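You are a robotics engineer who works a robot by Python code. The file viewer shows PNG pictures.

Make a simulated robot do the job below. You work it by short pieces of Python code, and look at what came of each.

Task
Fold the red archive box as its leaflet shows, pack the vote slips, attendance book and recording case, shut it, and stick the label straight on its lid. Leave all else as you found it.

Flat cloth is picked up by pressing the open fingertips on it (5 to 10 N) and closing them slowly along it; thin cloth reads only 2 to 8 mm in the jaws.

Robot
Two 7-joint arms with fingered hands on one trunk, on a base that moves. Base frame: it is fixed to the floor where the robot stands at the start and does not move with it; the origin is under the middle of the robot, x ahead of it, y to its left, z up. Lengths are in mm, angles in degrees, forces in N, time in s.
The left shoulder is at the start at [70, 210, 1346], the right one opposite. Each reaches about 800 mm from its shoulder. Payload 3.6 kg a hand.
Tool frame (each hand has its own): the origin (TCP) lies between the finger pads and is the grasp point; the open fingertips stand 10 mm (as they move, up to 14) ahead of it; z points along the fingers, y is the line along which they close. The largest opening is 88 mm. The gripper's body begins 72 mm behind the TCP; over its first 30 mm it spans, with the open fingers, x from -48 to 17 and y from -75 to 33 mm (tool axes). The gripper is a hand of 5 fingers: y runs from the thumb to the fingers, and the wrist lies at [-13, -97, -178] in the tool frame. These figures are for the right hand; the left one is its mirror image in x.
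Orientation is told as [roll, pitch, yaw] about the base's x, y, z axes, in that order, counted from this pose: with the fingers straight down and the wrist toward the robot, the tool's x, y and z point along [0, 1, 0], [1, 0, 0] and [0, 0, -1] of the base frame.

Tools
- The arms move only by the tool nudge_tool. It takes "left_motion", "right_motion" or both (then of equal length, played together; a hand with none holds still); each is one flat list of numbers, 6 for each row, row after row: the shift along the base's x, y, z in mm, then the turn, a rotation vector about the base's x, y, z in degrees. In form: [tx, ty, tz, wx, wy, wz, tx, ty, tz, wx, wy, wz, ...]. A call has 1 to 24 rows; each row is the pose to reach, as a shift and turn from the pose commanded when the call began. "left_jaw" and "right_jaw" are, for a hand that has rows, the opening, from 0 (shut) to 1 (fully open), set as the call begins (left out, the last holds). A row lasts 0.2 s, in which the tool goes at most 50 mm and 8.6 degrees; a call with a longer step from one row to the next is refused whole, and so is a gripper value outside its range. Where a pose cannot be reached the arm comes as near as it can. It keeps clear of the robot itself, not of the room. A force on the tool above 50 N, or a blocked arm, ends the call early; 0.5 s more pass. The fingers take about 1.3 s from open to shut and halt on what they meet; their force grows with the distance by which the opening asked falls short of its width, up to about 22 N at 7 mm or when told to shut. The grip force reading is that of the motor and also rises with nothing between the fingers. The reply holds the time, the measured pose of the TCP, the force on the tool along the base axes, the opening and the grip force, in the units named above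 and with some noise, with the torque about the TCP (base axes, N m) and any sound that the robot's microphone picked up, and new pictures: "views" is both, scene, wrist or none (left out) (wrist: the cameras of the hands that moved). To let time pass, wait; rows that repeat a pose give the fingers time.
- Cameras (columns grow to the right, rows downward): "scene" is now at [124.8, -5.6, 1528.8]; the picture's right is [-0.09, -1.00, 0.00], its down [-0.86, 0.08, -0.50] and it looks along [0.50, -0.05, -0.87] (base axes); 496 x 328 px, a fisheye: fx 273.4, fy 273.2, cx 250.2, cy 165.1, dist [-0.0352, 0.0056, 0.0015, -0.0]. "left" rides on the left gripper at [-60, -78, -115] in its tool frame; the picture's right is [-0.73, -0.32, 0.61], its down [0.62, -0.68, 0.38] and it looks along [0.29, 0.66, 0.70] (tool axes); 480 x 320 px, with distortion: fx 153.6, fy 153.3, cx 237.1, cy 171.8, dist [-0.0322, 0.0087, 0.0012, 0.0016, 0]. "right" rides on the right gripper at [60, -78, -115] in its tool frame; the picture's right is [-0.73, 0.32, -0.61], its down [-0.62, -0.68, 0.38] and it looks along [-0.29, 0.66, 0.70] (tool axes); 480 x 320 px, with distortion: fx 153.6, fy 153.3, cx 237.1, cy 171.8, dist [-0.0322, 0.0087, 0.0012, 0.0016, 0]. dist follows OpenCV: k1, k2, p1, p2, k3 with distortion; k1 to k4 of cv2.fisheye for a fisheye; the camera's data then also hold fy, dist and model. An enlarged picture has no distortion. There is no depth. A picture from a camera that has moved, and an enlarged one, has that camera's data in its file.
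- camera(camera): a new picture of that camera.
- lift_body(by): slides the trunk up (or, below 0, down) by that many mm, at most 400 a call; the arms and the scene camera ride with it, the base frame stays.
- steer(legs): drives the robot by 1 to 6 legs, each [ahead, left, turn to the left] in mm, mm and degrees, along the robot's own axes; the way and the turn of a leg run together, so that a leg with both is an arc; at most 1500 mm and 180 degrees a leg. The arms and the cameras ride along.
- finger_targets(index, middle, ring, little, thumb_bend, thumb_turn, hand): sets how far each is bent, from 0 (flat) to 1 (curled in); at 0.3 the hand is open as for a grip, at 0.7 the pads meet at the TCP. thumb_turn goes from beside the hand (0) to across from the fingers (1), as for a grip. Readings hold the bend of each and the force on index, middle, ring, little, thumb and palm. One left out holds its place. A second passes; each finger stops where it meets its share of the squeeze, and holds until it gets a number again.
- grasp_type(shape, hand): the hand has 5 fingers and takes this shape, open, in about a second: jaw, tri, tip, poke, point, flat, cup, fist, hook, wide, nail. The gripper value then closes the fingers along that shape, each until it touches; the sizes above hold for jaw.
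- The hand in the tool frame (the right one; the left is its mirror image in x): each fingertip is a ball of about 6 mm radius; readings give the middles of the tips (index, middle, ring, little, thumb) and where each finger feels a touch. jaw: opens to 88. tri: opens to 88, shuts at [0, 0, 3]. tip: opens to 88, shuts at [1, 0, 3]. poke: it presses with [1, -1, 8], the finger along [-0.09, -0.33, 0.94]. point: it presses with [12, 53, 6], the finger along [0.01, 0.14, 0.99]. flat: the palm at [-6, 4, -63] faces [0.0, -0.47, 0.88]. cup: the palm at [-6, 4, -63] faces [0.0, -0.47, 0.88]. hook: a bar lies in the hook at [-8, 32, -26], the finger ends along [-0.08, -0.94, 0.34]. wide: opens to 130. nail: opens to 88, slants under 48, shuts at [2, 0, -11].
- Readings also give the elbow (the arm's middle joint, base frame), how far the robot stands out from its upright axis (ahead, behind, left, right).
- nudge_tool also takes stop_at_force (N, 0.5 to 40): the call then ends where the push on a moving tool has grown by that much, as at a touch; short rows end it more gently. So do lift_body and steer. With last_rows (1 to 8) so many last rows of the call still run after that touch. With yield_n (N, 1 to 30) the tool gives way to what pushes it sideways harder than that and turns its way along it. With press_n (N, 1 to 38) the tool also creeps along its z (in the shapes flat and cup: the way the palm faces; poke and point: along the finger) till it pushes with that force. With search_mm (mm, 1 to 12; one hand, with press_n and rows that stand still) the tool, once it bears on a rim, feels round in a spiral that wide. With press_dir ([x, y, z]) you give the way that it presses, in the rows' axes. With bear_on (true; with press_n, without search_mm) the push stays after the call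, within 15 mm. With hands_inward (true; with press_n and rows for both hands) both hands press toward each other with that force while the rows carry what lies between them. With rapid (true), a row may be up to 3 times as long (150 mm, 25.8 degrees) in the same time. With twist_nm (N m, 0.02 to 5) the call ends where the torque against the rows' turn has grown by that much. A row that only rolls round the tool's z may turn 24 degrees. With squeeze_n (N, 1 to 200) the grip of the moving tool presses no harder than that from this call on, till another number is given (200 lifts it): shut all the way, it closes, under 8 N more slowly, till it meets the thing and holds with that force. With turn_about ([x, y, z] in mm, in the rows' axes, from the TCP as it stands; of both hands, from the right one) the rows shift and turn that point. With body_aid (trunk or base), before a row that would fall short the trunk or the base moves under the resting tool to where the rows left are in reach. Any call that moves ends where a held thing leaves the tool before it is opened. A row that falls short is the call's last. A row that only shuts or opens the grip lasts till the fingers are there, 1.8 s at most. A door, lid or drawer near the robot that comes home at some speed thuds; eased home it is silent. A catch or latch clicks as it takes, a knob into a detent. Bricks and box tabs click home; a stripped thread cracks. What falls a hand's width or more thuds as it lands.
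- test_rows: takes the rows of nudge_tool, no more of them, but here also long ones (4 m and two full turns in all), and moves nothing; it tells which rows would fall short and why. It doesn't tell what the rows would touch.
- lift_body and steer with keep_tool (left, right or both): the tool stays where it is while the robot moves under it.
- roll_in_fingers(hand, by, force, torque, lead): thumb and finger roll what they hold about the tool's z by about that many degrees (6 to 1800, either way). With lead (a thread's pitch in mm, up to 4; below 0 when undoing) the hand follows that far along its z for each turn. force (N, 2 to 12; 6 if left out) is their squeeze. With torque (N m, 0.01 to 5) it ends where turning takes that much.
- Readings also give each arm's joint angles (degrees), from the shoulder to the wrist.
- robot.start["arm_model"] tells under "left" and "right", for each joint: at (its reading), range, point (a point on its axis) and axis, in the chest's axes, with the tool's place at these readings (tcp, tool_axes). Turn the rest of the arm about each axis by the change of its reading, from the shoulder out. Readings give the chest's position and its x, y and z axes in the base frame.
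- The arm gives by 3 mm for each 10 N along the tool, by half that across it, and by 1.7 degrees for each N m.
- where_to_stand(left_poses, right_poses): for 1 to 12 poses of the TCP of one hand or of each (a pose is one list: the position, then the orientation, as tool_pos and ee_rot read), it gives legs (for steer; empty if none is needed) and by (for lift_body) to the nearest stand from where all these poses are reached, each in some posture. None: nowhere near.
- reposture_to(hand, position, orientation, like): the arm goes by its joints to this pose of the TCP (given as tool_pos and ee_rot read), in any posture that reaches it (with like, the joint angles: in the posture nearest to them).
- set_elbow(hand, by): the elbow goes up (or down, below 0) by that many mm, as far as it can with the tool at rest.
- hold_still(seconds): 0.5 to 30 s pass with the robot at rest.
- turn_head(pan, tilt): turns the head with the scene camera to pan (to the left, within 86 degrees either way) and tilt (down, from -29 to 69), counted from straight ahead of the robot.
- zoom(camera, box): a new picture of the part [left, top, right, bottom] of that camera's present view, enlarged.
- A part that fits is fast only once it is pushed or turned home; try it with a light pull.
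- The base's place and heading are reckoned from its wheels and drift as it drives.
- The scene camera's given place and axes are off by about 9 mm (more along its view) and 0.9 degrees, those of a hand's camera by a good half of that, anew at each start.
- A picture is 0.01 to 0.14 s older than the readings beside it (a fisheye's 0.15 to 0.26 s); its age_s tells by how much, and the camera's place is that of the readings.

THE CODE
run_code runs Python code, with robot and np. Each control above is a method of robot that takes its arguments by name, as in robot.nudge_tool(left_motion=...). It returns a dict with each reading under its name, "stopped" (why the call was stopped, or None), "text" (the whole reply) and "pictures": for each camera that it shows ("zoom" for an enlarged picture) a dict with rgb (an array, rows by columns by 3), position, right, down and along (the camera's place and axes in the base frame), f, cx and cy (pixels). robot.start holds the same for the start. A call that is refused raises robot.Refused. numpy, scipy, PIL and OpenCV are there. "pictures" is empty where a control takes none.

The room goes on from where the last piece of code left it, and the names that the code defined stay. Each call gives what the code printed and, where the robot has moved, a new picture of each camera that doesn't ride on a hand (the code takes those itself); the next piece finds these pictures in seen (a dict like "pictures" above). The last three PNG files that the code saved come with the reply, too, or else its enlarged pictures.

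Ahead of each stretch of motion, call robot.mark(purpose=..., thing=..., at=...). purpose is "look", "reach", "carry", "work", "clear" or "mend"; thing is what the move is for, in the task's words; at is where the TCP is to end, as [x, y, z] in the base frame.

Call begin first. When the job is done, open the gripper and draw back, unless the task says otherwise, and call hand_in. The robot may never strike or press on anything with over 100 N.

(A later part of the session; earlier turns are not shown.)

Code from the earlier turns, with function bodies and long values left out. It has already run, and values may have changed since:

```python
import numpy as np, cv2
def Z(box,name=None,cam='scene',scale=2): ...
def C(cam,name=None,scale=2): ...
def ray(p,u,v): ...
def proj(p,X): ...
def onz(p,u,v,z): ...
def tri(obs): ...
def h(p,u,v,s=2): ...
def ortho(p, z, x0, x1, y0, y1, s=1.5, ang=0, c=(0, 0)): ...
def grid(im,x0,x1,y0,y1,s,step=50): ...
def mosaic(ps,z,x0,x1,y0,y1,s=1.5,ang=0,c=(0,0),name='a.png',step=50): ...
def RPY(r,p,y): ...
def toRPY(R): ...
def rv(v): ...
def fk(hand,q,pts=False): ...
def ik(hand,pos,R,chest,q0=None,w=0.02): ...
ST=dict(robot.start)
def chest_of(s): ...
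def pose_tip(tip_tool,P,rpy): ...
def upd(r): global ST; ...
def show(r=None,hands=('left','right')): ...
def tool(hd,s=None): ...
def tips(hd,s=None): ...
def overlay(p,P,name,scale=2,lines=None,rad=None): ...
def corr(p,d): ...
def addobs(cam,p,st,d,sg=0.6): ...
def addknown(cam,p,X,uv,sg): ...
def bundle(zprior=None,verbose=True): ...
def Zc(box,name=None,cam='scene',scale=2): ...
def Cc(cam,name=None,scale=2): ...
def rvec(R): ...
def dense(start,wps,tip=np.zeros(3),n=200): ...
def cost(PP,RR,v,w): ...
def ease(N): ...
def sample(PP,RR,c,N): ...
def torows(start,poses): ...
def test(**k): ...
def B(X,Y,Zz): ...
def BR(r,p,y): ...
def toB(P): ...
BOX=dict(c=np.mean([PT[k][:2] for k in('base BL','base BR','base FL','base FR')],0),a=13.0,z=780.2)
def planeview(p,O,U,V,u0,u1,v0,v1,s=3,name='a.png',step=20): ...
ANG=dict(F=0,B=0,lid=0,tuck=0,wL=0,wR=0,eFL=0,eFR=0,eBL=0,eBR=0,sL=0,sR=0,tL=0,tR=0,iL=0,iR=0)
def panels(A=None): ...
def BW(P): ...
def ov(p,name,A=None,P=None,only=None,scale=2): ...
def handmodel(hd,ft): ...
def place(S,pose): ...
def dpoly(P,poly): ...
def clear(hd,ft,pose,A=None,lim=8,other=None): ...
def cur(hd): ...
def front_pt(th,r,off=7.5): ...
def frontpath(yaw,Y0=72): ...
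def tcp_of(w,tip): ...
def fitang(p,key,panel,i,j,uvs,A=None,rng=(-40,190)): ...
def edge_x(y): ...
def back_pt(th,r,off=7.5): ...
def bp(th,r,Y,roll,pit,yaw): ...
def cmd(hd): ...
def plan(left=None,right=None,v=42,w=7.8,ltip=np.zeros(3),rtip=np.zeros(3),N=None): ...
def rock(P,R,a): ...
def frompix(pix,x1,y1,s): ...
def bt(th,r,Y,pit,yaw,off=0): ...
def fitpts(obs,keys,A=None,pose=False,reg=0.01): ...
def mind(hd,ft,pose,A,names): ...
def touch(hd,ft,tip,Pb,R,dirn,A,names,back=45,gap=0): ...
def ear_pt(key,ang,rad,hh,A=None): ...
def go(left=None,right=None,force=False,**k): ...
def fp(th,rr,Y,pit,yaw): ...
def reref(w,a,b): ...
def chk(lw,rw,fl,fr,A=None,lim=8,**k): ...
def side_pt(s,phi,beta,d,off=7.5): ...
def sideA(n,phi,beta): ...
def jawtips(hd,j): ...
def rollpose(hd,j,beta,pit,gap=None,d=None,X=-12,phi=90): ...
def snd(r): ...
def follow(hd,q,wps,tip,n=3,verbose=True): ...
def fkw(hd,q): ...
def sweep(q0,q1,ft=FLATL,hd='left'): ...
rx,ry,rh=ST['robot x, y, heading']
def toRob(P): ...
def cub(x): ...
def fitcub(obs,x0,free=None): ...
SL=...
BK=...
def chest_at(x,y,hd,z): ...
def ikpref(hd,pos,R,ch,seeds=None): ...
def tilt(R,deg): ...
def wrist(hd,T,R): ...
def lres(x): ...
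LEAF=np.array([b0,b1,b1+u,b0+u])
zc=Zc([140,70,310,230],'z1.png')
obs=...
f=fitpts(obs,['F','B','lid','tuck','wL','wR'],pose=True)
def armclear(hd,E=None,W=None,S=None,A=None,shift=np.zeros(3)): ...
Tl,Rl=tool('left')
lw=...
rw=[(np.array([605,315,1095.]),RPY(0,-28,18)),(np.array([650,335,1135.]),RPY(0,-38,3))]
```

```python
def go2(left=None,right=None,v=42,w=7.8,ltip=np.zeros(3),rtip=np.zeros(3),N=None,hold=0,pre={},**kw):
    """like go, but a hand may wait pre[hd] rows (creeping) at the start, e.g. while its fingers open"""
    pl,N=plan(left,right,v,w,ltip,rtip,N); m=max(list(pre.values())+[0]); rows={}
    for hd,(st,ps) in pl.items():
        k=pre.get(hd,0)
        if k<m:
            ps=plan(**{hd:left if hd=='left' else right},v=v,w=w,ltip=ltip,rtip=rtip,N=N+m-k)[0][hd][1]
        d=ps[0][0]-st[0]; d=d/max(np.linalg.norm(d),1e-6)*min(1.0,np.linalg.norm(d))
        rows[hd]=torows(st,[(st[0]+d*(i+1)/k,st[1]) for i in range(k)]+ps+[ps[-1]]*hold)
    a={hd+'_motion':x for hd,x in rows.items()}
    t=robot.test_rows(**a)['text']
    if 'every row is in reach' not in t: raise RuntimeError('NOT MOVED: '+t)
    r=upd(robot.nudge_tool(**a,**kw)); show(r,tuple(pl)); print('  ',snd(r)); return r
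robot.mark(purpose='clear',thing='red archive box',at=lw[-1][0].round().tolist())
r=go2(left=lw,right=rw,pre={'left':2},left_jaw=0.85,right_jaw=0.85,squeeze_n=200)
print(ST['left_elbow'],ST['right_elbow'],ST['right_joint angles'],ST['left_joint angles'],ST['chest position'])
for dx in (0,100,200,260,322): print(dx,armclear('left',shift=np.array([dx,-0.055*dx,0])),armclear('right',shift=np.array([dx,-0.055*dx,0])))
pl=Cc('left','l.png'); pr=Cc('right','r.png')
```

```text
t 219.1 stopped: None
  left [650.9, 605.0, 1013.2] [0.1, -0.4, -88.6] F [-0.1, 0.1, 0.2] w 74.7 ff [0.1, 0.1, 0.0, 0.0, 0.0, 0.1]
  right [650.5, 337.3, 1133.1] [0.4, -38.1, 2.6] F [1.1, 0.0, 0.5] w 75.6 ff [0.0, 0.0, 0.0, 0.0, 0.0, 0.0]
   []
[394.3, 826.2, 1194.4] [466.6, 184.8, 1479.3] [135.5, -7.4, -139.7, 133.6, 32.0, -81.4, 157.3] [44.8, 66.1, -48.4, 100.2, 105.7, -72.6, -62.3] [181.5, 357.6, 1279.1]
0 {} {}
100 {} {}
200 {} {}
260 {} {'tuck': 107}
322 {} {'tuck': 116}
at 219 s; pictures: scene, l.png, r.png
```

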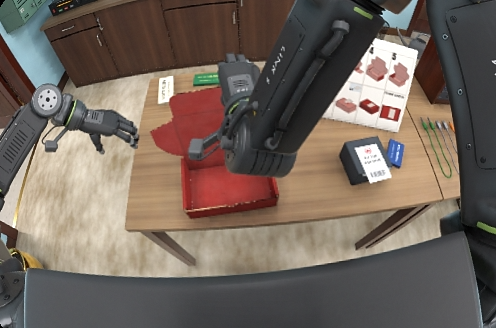

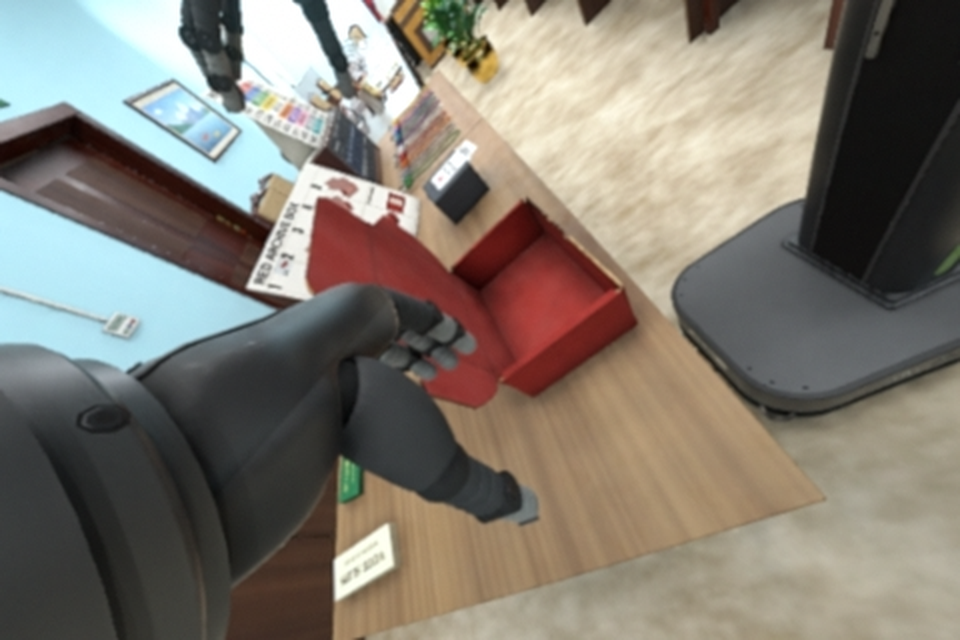

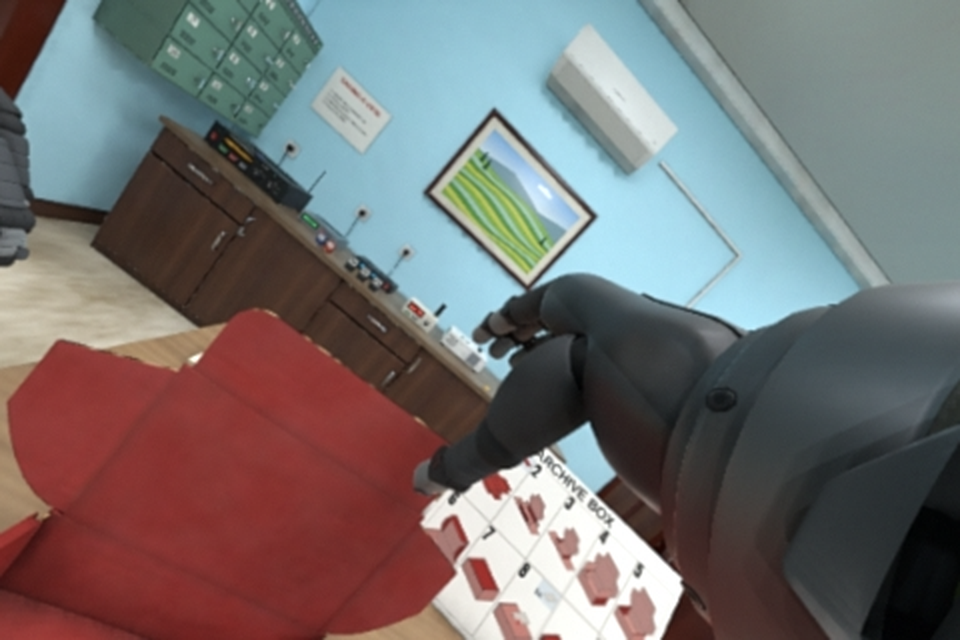

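```python
for D in (300,322,340):
    sh=rv([0,0,rh])@np.array([D,0,0])
    lw=[(np.array([1040,565,900.])-sh,RPY(0,-3,SL[2]-90)),(np.array([1048,560,792.])-sh,RPY(0,0,SL[2]-90))]
    rw=[(np.array([1050,380,1000.])-sh,RPY(0,-18,-3)),(np.array([1075,391,860.])-sh,RPY(0,0,-6.7)),(np.array([1075,391,792.])-sh,RPY(0,0,-6.7))]
    print(D,sh.round()); t=test(left=lw,right=rw)
print(robot.where_to_stand(left_poses=[[1048,560,792,0,0,-88.4]],right_poses=[[1075,391,792,0,0,-6.7]])['text'])
```

```text
300 [299. -20.   0.]
11 rows: every row is in reach
left fingertips at the last pose, as now bent (base frame): [[744.0, 536.0, 789.0], [758.0, 536.0, 788.0], [772.0, 536.0, 792.0], [785.0, 537.0, 806.0], [746.0, 623.0, 790.0]]
right fingertips at the last pose, as now bent (base frame): [[818.0, 409.0, 790.0], [817.0, 395.0, 790.0], [816.0, 381.0, 794.0], [813.0, 368.0, 807.0], [731.0, 414.0, 791.0]]
322 [321. -21.   0.]
11 rows: every row is in reach
left fingertips at the last pose, as now bent (base frame): [[722.0, 537.0, 789.0], [736.0, 537.0, 788.0], [750.0, 537.0, 792.0], [763.0, 538.0, 806.0], [724.0, 624.0, 790.0]]
right fingertips at the last pose, as now bent (base frame): [[796.0, 410.0, 790.0], [795.0, 397.0, 790.0], [794.0, 383.0, 794.0], [791.0, 370.0, 807.0], [709.0, 415.0, 791.0]]
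340 [339. -23.   0.]
11 rows: every row is in reach
left fingertips at the last pose, as now bent (base frame): [[704.0, 538.0, 789.0], [718.0, 539.0, 788.0], [732.0, 538.0, 792.0], [745.0, 539.0, 806.0], [706.0, 625.0, 790.0]]
right fingertips at the last pose, as now bent (base frame): [[778.0, 412.0, 790.0], [777.0, 398.0, 790.0], [776.0, 384.0, 794.0], [773.0, 371.0, 807.0], [691.0, 417.0, 791.0]]
legs: [[675.0, 525.0, 0.0]]
by: -100.0
at 219 s; pictures: scene
```

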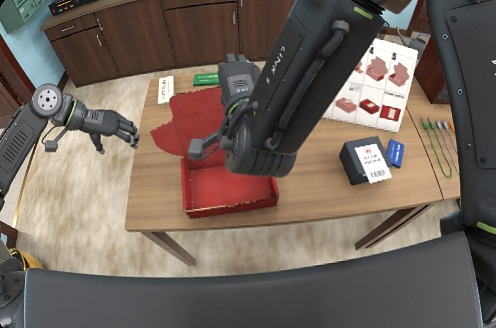

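```python
def fromRob(P): return np.array([rx,ry,0])+rv([0,0,rh])@np.array(P,float)
L=[np.array([fromRob([x,y,z]) for z in np.linspace(270,1100,12)]) for x,y in[(-55,100),(-55,-100)]]
L+=[np.array([fromRob([x,y,z]) for x,y in[(-55,100),(-55,-100),(15,-100),(15,100),(-55,100)]]) for z in(270,750,1060)]
g=dict(pl); g['rgb']=(np.clip(pl['rgb']/255.,0,1)**0.55*255).astype(np.uint8)
overlay(g,None,'o.png',scale=2,lines=L)
z1=Zc([360,0,480,120],'z1.png','left')
```

```text
at 219 s; pictures: o.png, z1.png
```

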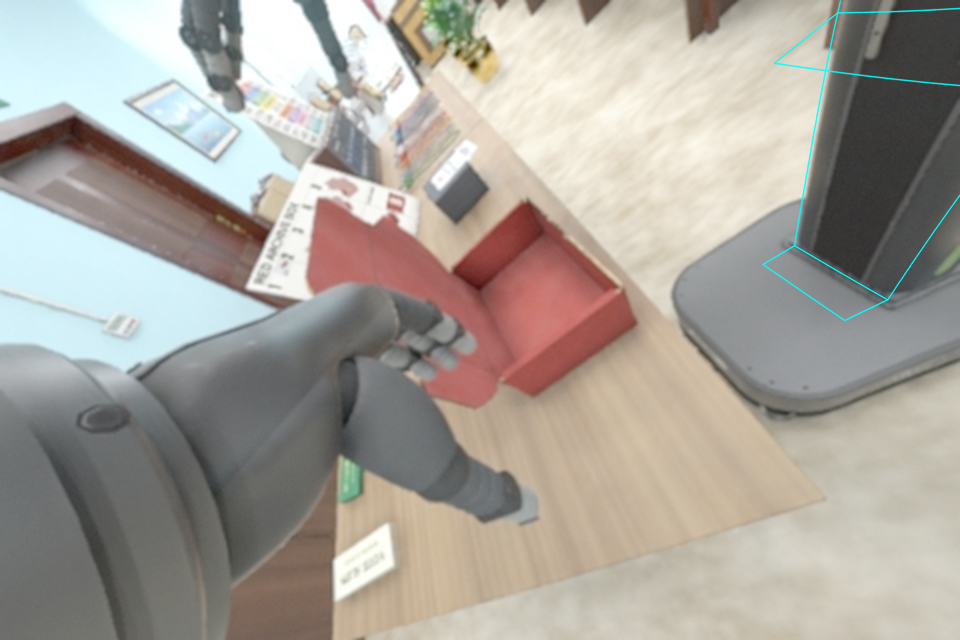

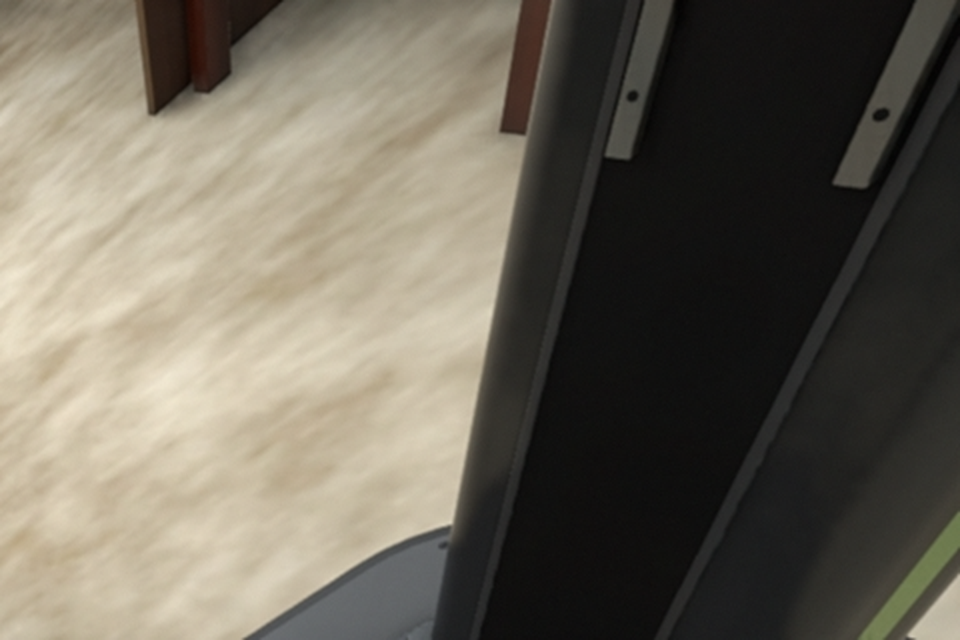

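```python
robot.mark(purpose='reach',thing='vote slips and attendance book',at=[962,584,1013])
r=upd(robot.steer(legs=[[312,0,0]])); show(r); print(snd(r),r['robot x, y, heading'],r['chest position'])
p=Cc('scene','s.png'); pl=Cc('left','l.png'); pr=Cc('right','r.png')
```

```text
t 221.4 stopped: None
  left [964.1, 583.2, 1012.2] [0.0, -0.3, -88.7] F [0.5, -0.9, 0.1] w 74.7 ff [0.0, 0.0, 0.0, 0.0, 0.1, 0.1]
  right [961.3, 315.8, 1133.3] [0.4, -38.2, 2.6] F [0.2, -0.5, 0.3] w 75.6 ff [0.1, 0.0, 0.0, 0.0, 0.0, 0.0]
[] [488.0, 338.1, -3.6] [498.6, 337.5, 1279.0]
at 221 s; pictures: scene, s.png, l.png, r.png
```

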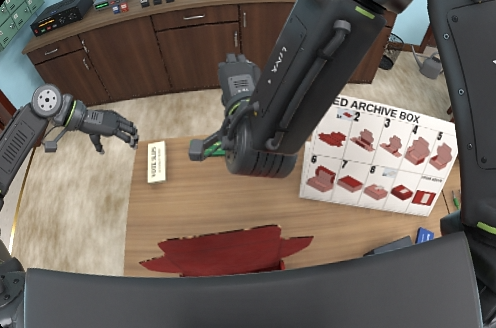

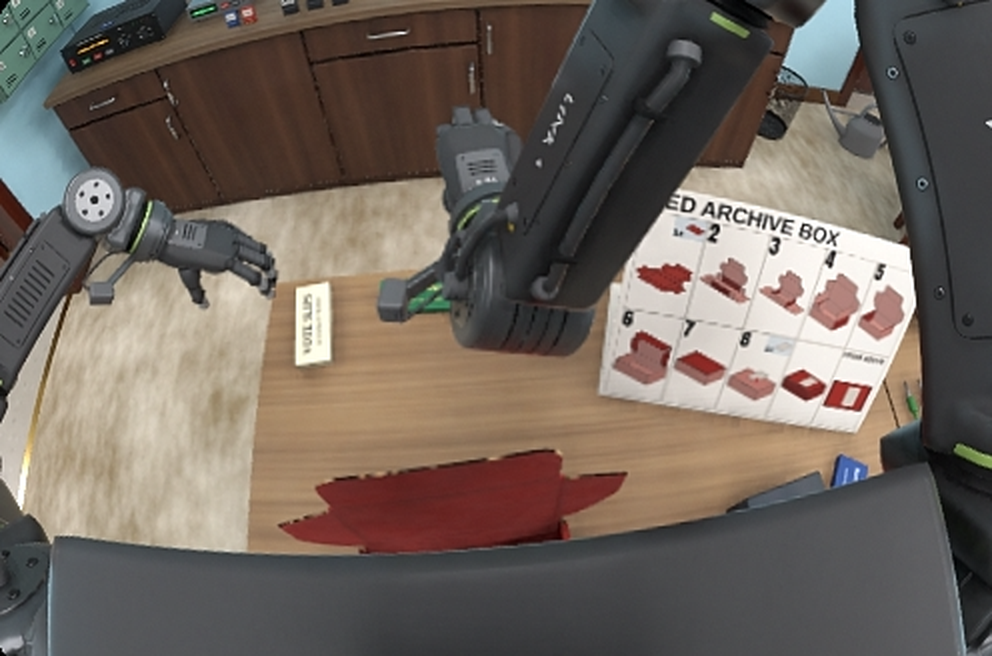

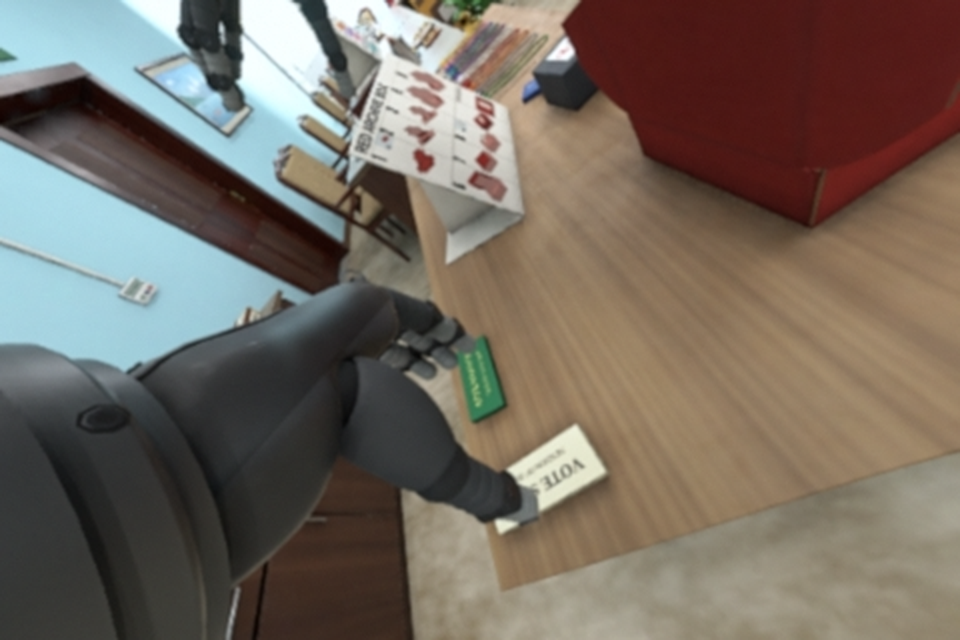

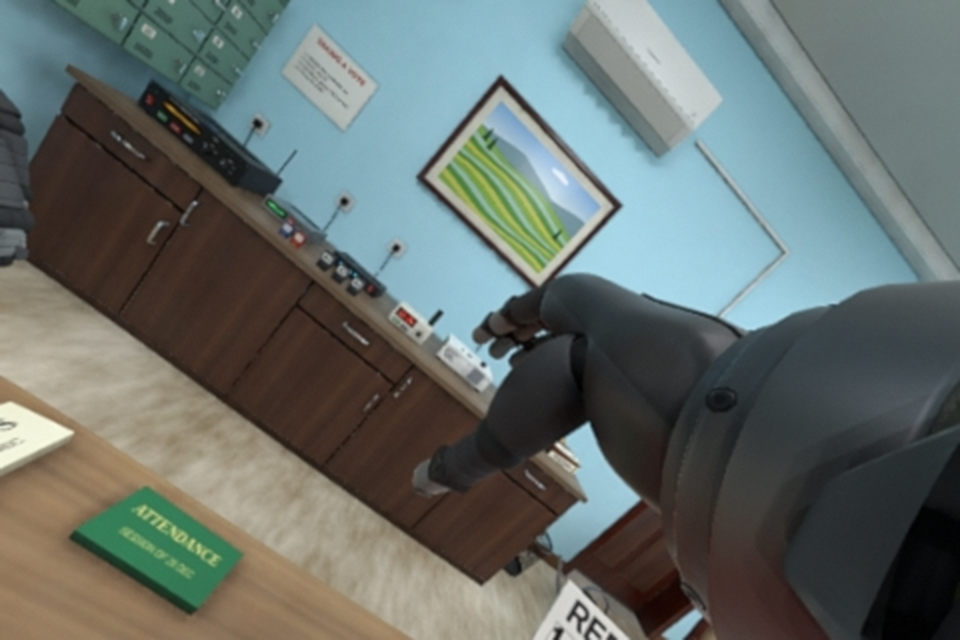

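```python
r=robot.camera(camera='scene'); print(r['text'][:300]); print([k for k in r])
za=Zc([135,130,185,195],'z1.png')
zl=Zc([215,160,315,275],'z2.png','left')
zr=Zc([0,190,130,320],'z3.png','right')
print(za['position'],zl['position'],zr['position'])
```

```text
taken
['stopped', 'text', 'taken', 'pictures']
[ 613.4  327.4 1480.1] [ 901.2  658.5 1125.3] [ 816.   366.9 1177.5]
at 221 s; pictures: z1.png, z2.png, z3.png
```

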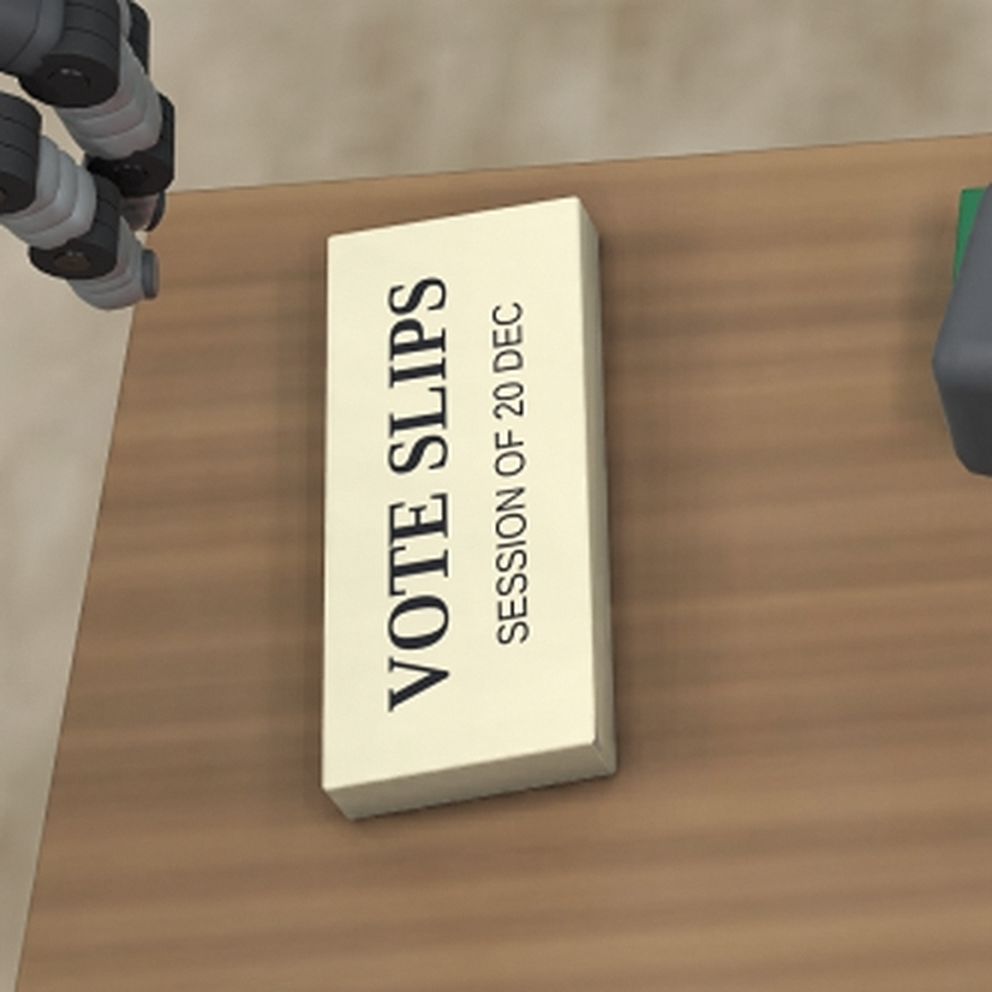

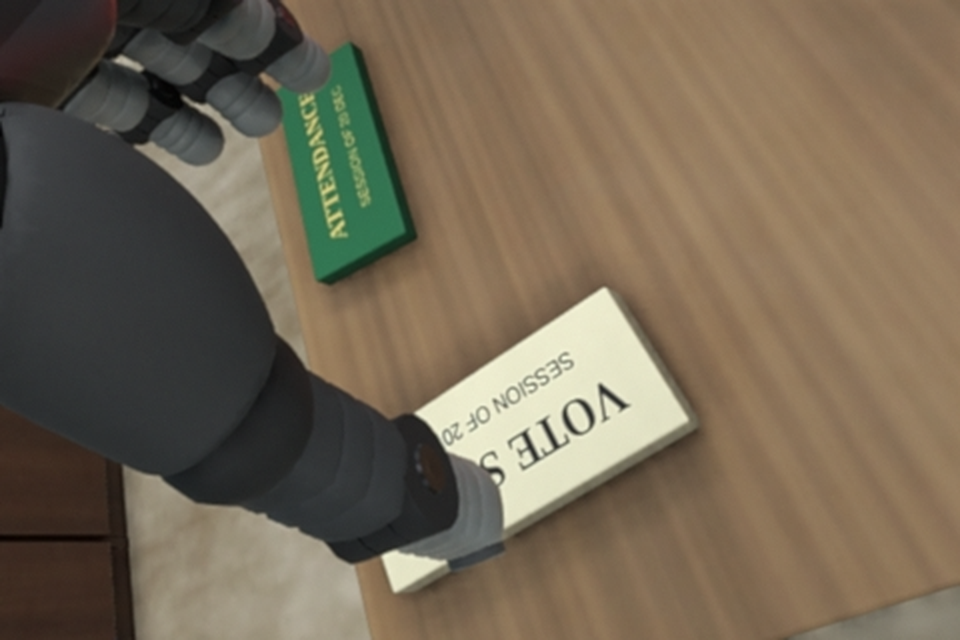

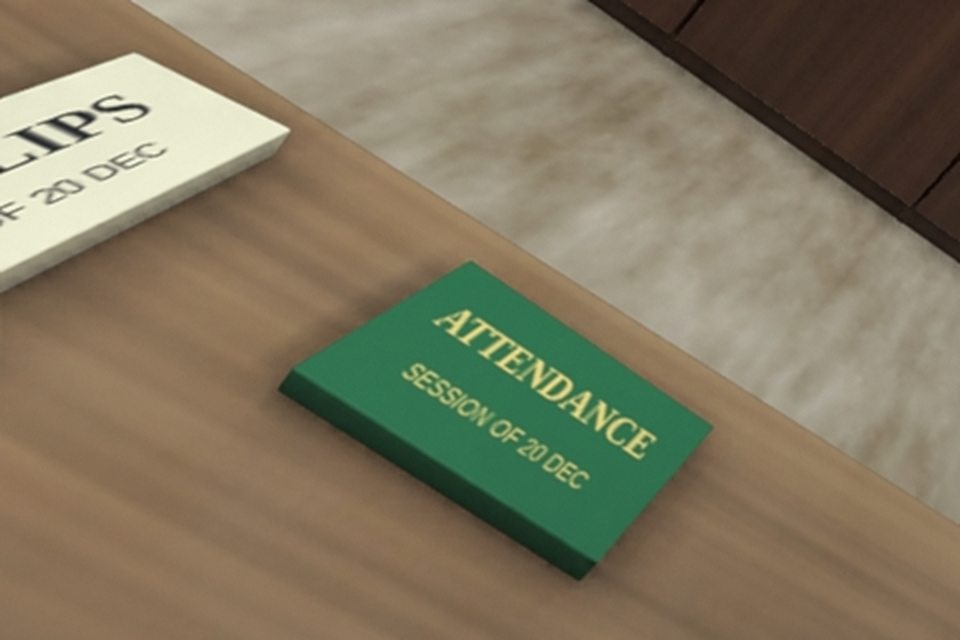

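```python
o1=[(za,(328,237),(1,1,1)),(za,(577,196),(1,-1,1)),(za,(322,789),(-1,1,1)),(za,(595,741),(-1,-1,1)),(za,(353,820),(-1,1,0)),(za,(616,772),(-1,-1,0))]
o2=[(zl,(605,287),(-1,-1,1)),(zl,(692,420),(-1,1,1)),(zl,(393,592),(1,1,1)),(zl,(699,427),(-1,1,0))]
o3=[(zr,(134,53),(1,1,1)),(zr,(290,130),(1,-1,1))]
S1=fitcub(o1,SL); S2=fitcub(o2,S1,[0,1,2]); S3=fitcub(o3,S1,[0,1])
b1=[(zr,(470,261),(-1,1,1)),(zr,(713,428),(1,1,1)),(zr,(293,372),(-1,-1,1)),(zr,(597,563),(1,-1,1)),(zr,(277,388),(-1,-1,0)),(zr,(579,580),(1,-1,0))]
b2=[(zl,(350,42),(1,-1,1)),(zl,(408,232),(-1,-1,1)),(zl,(317,279),(-1,1,1)),(zl,(417,236),(-1,-1,0))]
B1=fitcub(b1,BK); B2=fitcub(b2,B1,[0,1,2]); B3=fitcub([(za,(961,190),(-1,1,1))],B1,[0,1])
print('far edge',[onz(*h(za,*uv),780.2).round() for uv in[(200,190),(900,138)]],[onz(*h(zr,*uv),780.2).round() for uv in[(300,107),(900,487)]])
```

```text
[1051.9  559.8    1.7  138.3   55.2   15.6] res [-0.1 -0.1 -0.1  0.1  0.5 -0.3 -0.   0.  -0.4 -0.1  0.2  0.3]
[1044.8  560.7    1.6  138.3   55.2   15.6] res [ 0.2 -0.  -1.5  0.5 -0.1  0.1  1.3 -0.5]
[1042.4  560.9    1.7  138.3   55.2   15.6] res [ 0.2 -0.2 -0.3  0.2]
[1068.   392.2  -96.6  123.8   57.3   10.7] res [-0.1  0.4 -0.1 -0.5 -0.5 -1.2 -0.8  0.2  0.5  0.8  0.8  0.2]
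[1069.8  390.9  -96.5  123.8   57.3   10.7] res [ 0.3 -0.1 -0.8 -0.7 -0.1  0.6  0.6  0.1]
[1077.2  391.4  -96.6  123.8   57.3   10.7] res [ 0. -0.]
far edge [array([1150.,  625.,  780.]), array([1137.,  465.,  780.])] [array([1135.,  550.,  780.]), array([1111.,  233.,  780.])]
at 221 s; pictures: none, as the robot has not moved
```

```python
SLp=np.array([1046,560.5,1.7,138.3,55.5,14.5]); BKp=np.array([1070,391.5,-96.6,124,57,11.3])
RsL=RPY(0,0,SLp[2]-90); RbR=RPY(0,0,BKp[2]+90)
lw=[(np.array([1030,567,920.]),RsL),(np.array([1043,560.5,835.]),RsL)]
rw=[(np.array([1045,375,990.]),RPY(0,-16,-3)),(np.array([1068,393,880.]),RPY(0,-2,-6.6)),(np.array([1070,394,835.]),RbR)]
chk(lw,rw,ST['left_fingertips'],ST['right_fingertips'],lim=30)
robot.mark(purpose='reach',thing='vote slips and attendance book',at=[1043,560,792])
r=go(left=lw,right=rw,v=45)
print(ST['left_elbow'],ST['right_elbow'],ST['right_joint angles'],ST['left_joint angles'],ST['chest position'],armclear('left'),armclear('right'))
pl=Cc('left','l.png'); pr=Cc('right','r.png')
def cubl(x):
    c=cub(x); return [np.array([c(*k,t) for k in[(1,1),(1,-1),(-1,-1),(-1,1),(1,1)]]) for t in(0,1)]
overlay(pl,None,'l.png',scale=2,lines=cubl(SLp)+cubl(BKp)); overlay(pr,None,'r.png',scale=2,lines=cubl(SLp)+cubl(BKp))
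```

```text
0 L other:midS-thb=204 | R 
1 L other:midS-thb=183 | R 
2 L other:midS-thb=164 | R 
3 L other:midS-thb=146 | R 
4 L other:midS-thb=132 | R 
5 L other:palm-cam=117 | R 
6 L other:palm-cam=100 | R 
7 L other:palm-cam=85 | R 
8 L other:palm-cam=77 | R 
9 L other:palm-cam=73 | R 
t 224.5 stopped: None
  left [1043.1, 558.8, 835.4] [0.0, 0.0, -88.2] F [0.2, -0.1, 0.2] w 74.7 ff [0.0, 0.0, 0.1, 0.0, 0.1, 0.0]
  right [1072.1, 393.3, 837.0] [-0.4, 0.0, -6.6] F [-0.2, 0.1, 1.2] w 75.6 ff [0.1, 0.1, 0.0, 0.0, 0.0, 0.0]
   left joints allow a turn about the tool's z of: [20.0, -130.0] | right joints allow a turn about the tool's z of: [20.0, -40.0]
[777.3, 705.0, 1115.4] [815.7, 176.7, 1139.7] [64.2, -7.7, -104.6, 50.5, 34.2, -57.8, 87.7] [46.3, 38.9, -58.2, 55.9, 100.6, -66.1, -87.0] [494.5, 339.6, 1278.2] {} {'tuck': 85}
at 224 s; pictures: scene, l.png, r.png
```

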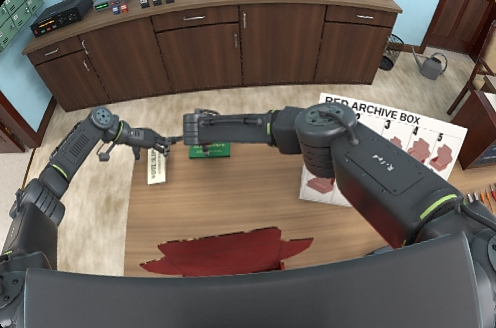

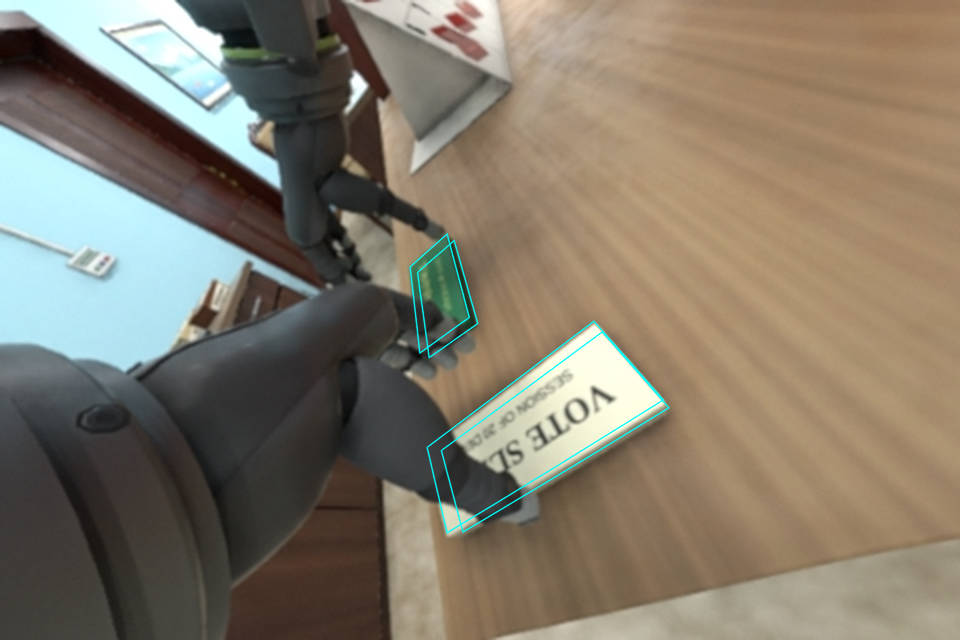

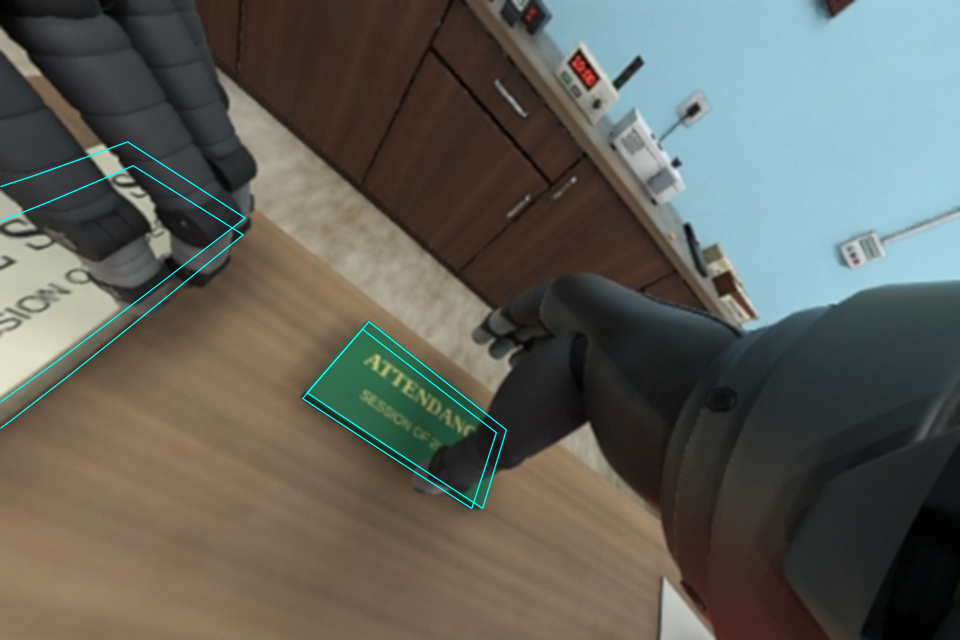

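```python
r=go(left=[(np.array([1043,560.5,792.3]),RsL)],right=[(np.array([1070,394,791.8]),RbR)],v=20)
print(tips('left').round(1),tips('right').round(1))
r=upd(robot.nudge_tool(left_motion=[0]*6,right_motion=[0]*6,left_jaw=0.0,right_jaw=0.0,squeeze_n=10)); show(r); print(snd(r),r.get('left_touch'),r.get('right_touch'))
print(tips('left').round(1),tips('right').round(1))
pl=Cc('left','l.png'); pr=Cc('right','r.png')
overlay(pl,None,'l.png',scale=2,lines=cubl(SLp)+cubl(BKp)); overlay(pr,None,'r.png',scale=2,lines=cubl(SLp)+cubl(BKp))
```

```text
t 225.8 stopped: None
  left [1041.5, 561.9, 794.0] [0.0, 0.0, -88.2] F [0.0, 0.1, 0.4] w 74.7 ff [0.0, 0.0, 0.1, 0.0, 0.1, 0.0]
  right [1068.2, 392.0, 789.2] [0.3, 0.0, -6.5] F [-0.2, -0.4, 0.2] w 75.6 ff [0.0, 0.1, 0.0, 0.0, 0.0, 0.0]
   left joints allow a turn about the tool's z of: [10.0, -40.0] | right joints allow a turn about the tool's z of: [0.0, -40.0]
[[1038.   518.   791.3]
 [1052.2  520.2  789.5]
 [1065.7  518.7  794.1]
 [1078.7  520.   807.7]
 [1040.6  606.1  790.7]] [[1111.2  391.9  785.5]
 [1109.9  378.1  785.2]
 [1109.6  363.5  789.1]
 [1106.4  351.5  801.3]
 [1024.5  398.   786.6]]
t 227.5 stopped: None
  left [1041.5, 562.2, 793.7] [0.0, 0.0, -88.2] F [-0.9, 0.2, -0.5] w 51.7 ff [5.0, 2.0, 1.2, 0.0, 8.5, 0.0]
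  right [1068.2, 392.3, 789.0] [0.2, 0.0, -6.6] F [0.7, 0.1, 0.4] w 54.7 ff [1.8, 2.0, 0.3, 0.1, 4.5, 0.0]
[] [[-5.3, 25.7, 3.5], [8.4, 25.0, 3.5], [23.5, 24.8, 0.3], None, [0.2, -31.3, 3.1]] [[4.1, 28.2, 2.5], [-8.9, 28.0, 2.9], [-23.1, 26.9, 0.3], None, [0.2, -29.5, 2.9]]
[[1037.   533.5  790.5]
 [1051.3  532.3  790.4]
 [1065.6  532.9  793.7]
 [1078.2  538.1  804.7]
 [1040.5  596.9  790.1]] [[1101.6  394.   785.3]
 [1099.2  380.5  786.1]
 [1098.1  364.9  789.4]
 [1091.7  353.   799.5]
 [1034.6  396.4  786.1]]
at 227 s; pictures: scene, l.png, r.png
```

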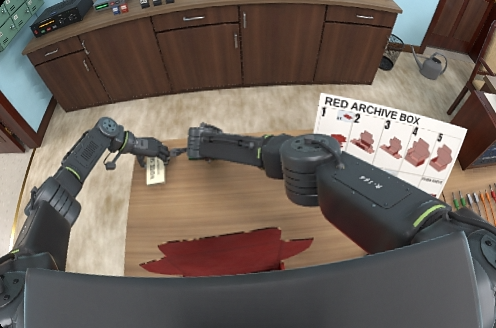

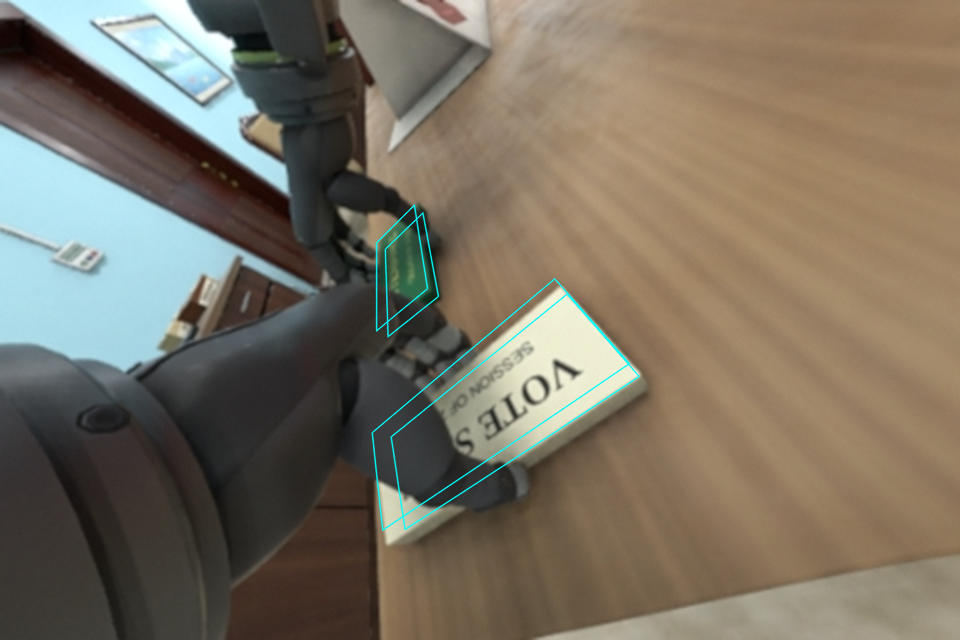

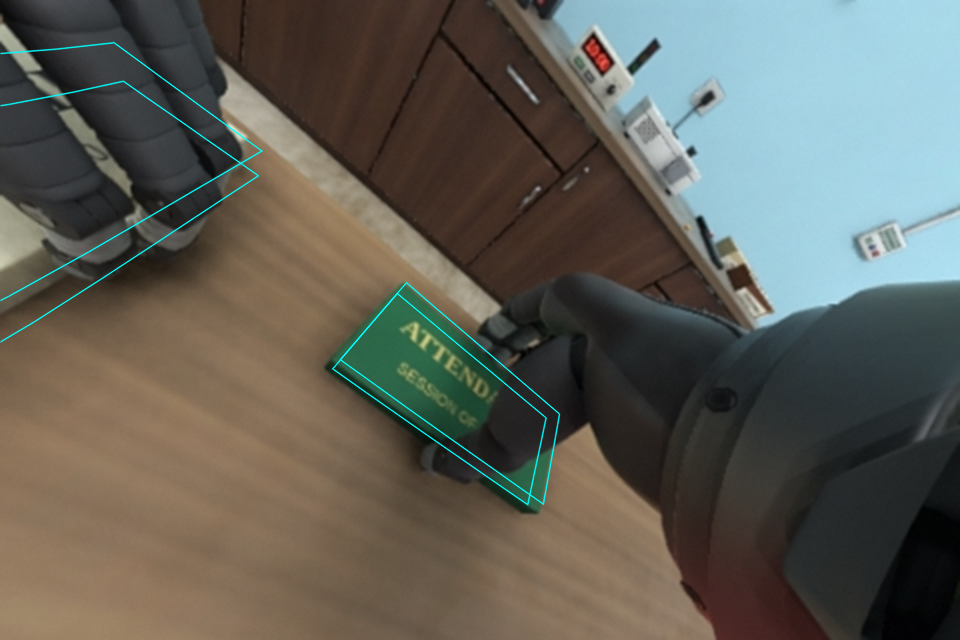

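```python
Tl,Rl=tool('left'); Tr,Rr_=tool('right')
# in-hand offsets (item centre in tool frame), from the fingertip contacts and pictures
SLc=Rl.T@(np.array([1044.5,564.5,780.2+7.25])-Tl); BKc=Rr_.T@(np.array([1067.5,391,779.5+5.7])-Tr); print(SLc,BKc)
lw=[(Tl+[0,0,35],Rl),(np.array([1000,590,930.]),RPY(0,-4,-82)),(np.array([930,615,1015.]),RPY(0,-10,-70))]
rw=[(Tr+[0,0,35],Rr_),(np.array([1040,370,980.]),RPY(0,-18,0)),(np.array([975,320,1130.]),RPY(0,-40,14))]
chk(lw,rw,ST['left_fingertips'],ST['right_fingertips'],lim=30)
robot.mark(purpose='carry',thing='vote slips and attendance book',at=[930,615,1015])
r=go(left=lw,right=rw,v=40,hold=2)
print(ST['left_elbow'],ST['right_elbow'],ST['right_joint angles'],ST['left_joint angles'],ST['chest position'],r.get('left_mean force'),r.get('right_mean force'))
for dx in (0,-80,-160,-230): print(dx,armclear('left',shift=np.array([dx,0,0])),armclear('right',shift=np.array([dx,0,0])))
pl=Cc('left','l.png'); pr=Cc('right','r.png')
```

```text
[ 3.1 -2.2  6.2] [-1.4 -0.5  3.8]
0 L table:thb=19.3 other:palm-cam=77 | R table:thb=21.9
1 L other:palm-cam=87 | R 
2 L other:palm-cam=104 | R 
3 L other:palm-cam=125 | R 
4 L other:palm-cam=146 | R 
5 L other:palm-cam=171 | R 
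6 L other:palm-cam=199 | R 
7 L other:midS-thb=224 | R 
8 L other:midS-thb=245 | R 
9 L other:midS-idx=256 | R 
t 230.6 stopped: None
  left [931.2, 613.6, 1014.8] [-0.1, -10.2, -70.0] F [-0.2, -1.1, -1.4] w 50.8 ff [5.0, 2.9, 1.8, 0.0, 9.8, 0.0]
  right [974.6, 321.2, 1131.9] [0.1, -40.0, 14.0] F [0.8, -0.6, -1.3] w 54.3 ff [4.6, 3.4, 0.7, 0.1, 8.9, 0.1]
   left joints allow a turn about the tool's z of: [40.0, -30.0] | right joints allow a turn about the tool's z of: [0.0, -290.0]
[633.4, 841.7, 1247.5] [814.9, 58.6, 1419.2] [120.5, 12.7, -134.4, 133.2, 9.8, -81.1, 135.5] [30.3, 84.8, -46.7, 110.0, 122.6, -46.3, -63.9] [493.2, 338.5, 1280.7] [-0.14, -0.01, -0.62] [-0.26, -0.65, -0.86]
0 {} {'tuck': 113}
-80 {} {'tuck': 102}
-160 {} {}
-230 {} {}
at 231 s; pictures: scene, l.png, r.png
```

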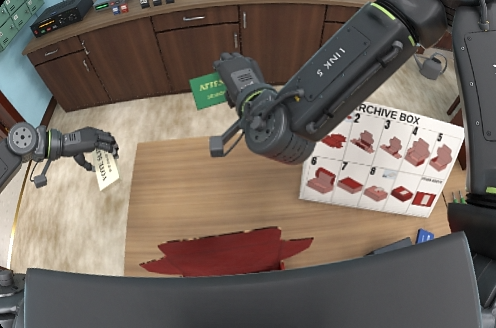

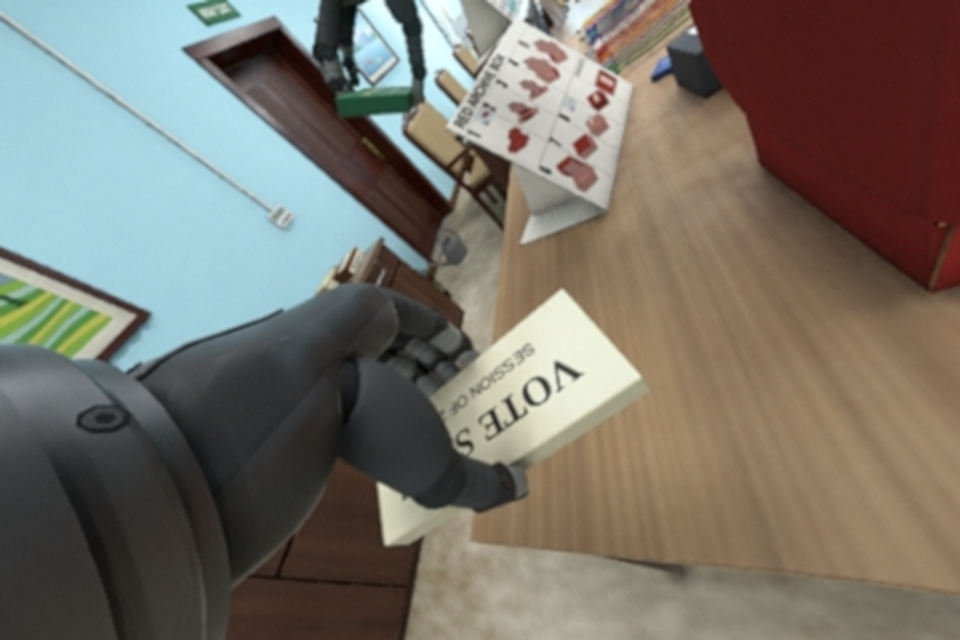

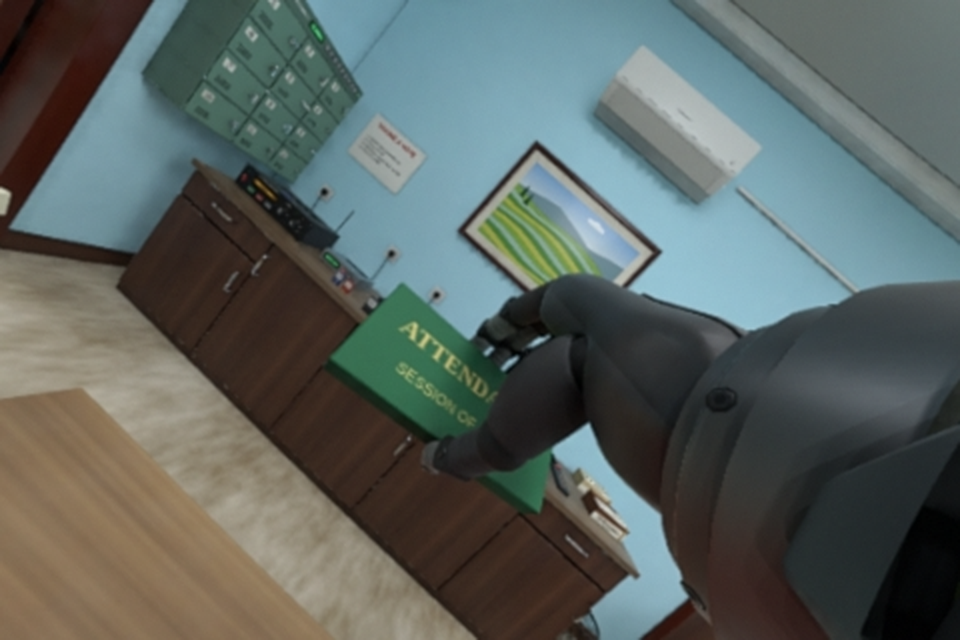

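```python
robot.mark(purpose='carry',thing='vote slips and attendance book',at=[700,608,1015])
r=upd(robot.steer(legs=[[-230,-20,0]])); show(r); print(snd(r),r['robot x, y, heading'],r['chest position'])
p=Cc('scene','s.png'); ov(p,'o.png'); pl=Cc('left'); ov(pl,'l.png')
zc=Zc([120,100,300,260],'z1.png')
```

```text
t 233.1 stopped: None
  left [708.8, 608.8, 1014.9] [-0.2, -10.2, -70.1] F [-0.6, 0.6, -0.9] w 50.8 ff [5.1, 3.1, 1.5, 0.0, 9.6, 0.0]
  right [753.1, 315.1, 1131.3] [0.1, -39.8, 14.1] F [-0.6, -0.2, -1.5] w 54.3 ff [4.6, 3.4, 0.8, 0.1, 9.0, 0.1]
[] [265.3, 333.8, -3.6] [271.9, 333.9, 1279.5]
at 233 s; pictures: scene, o.png, l.png, z1.png
```

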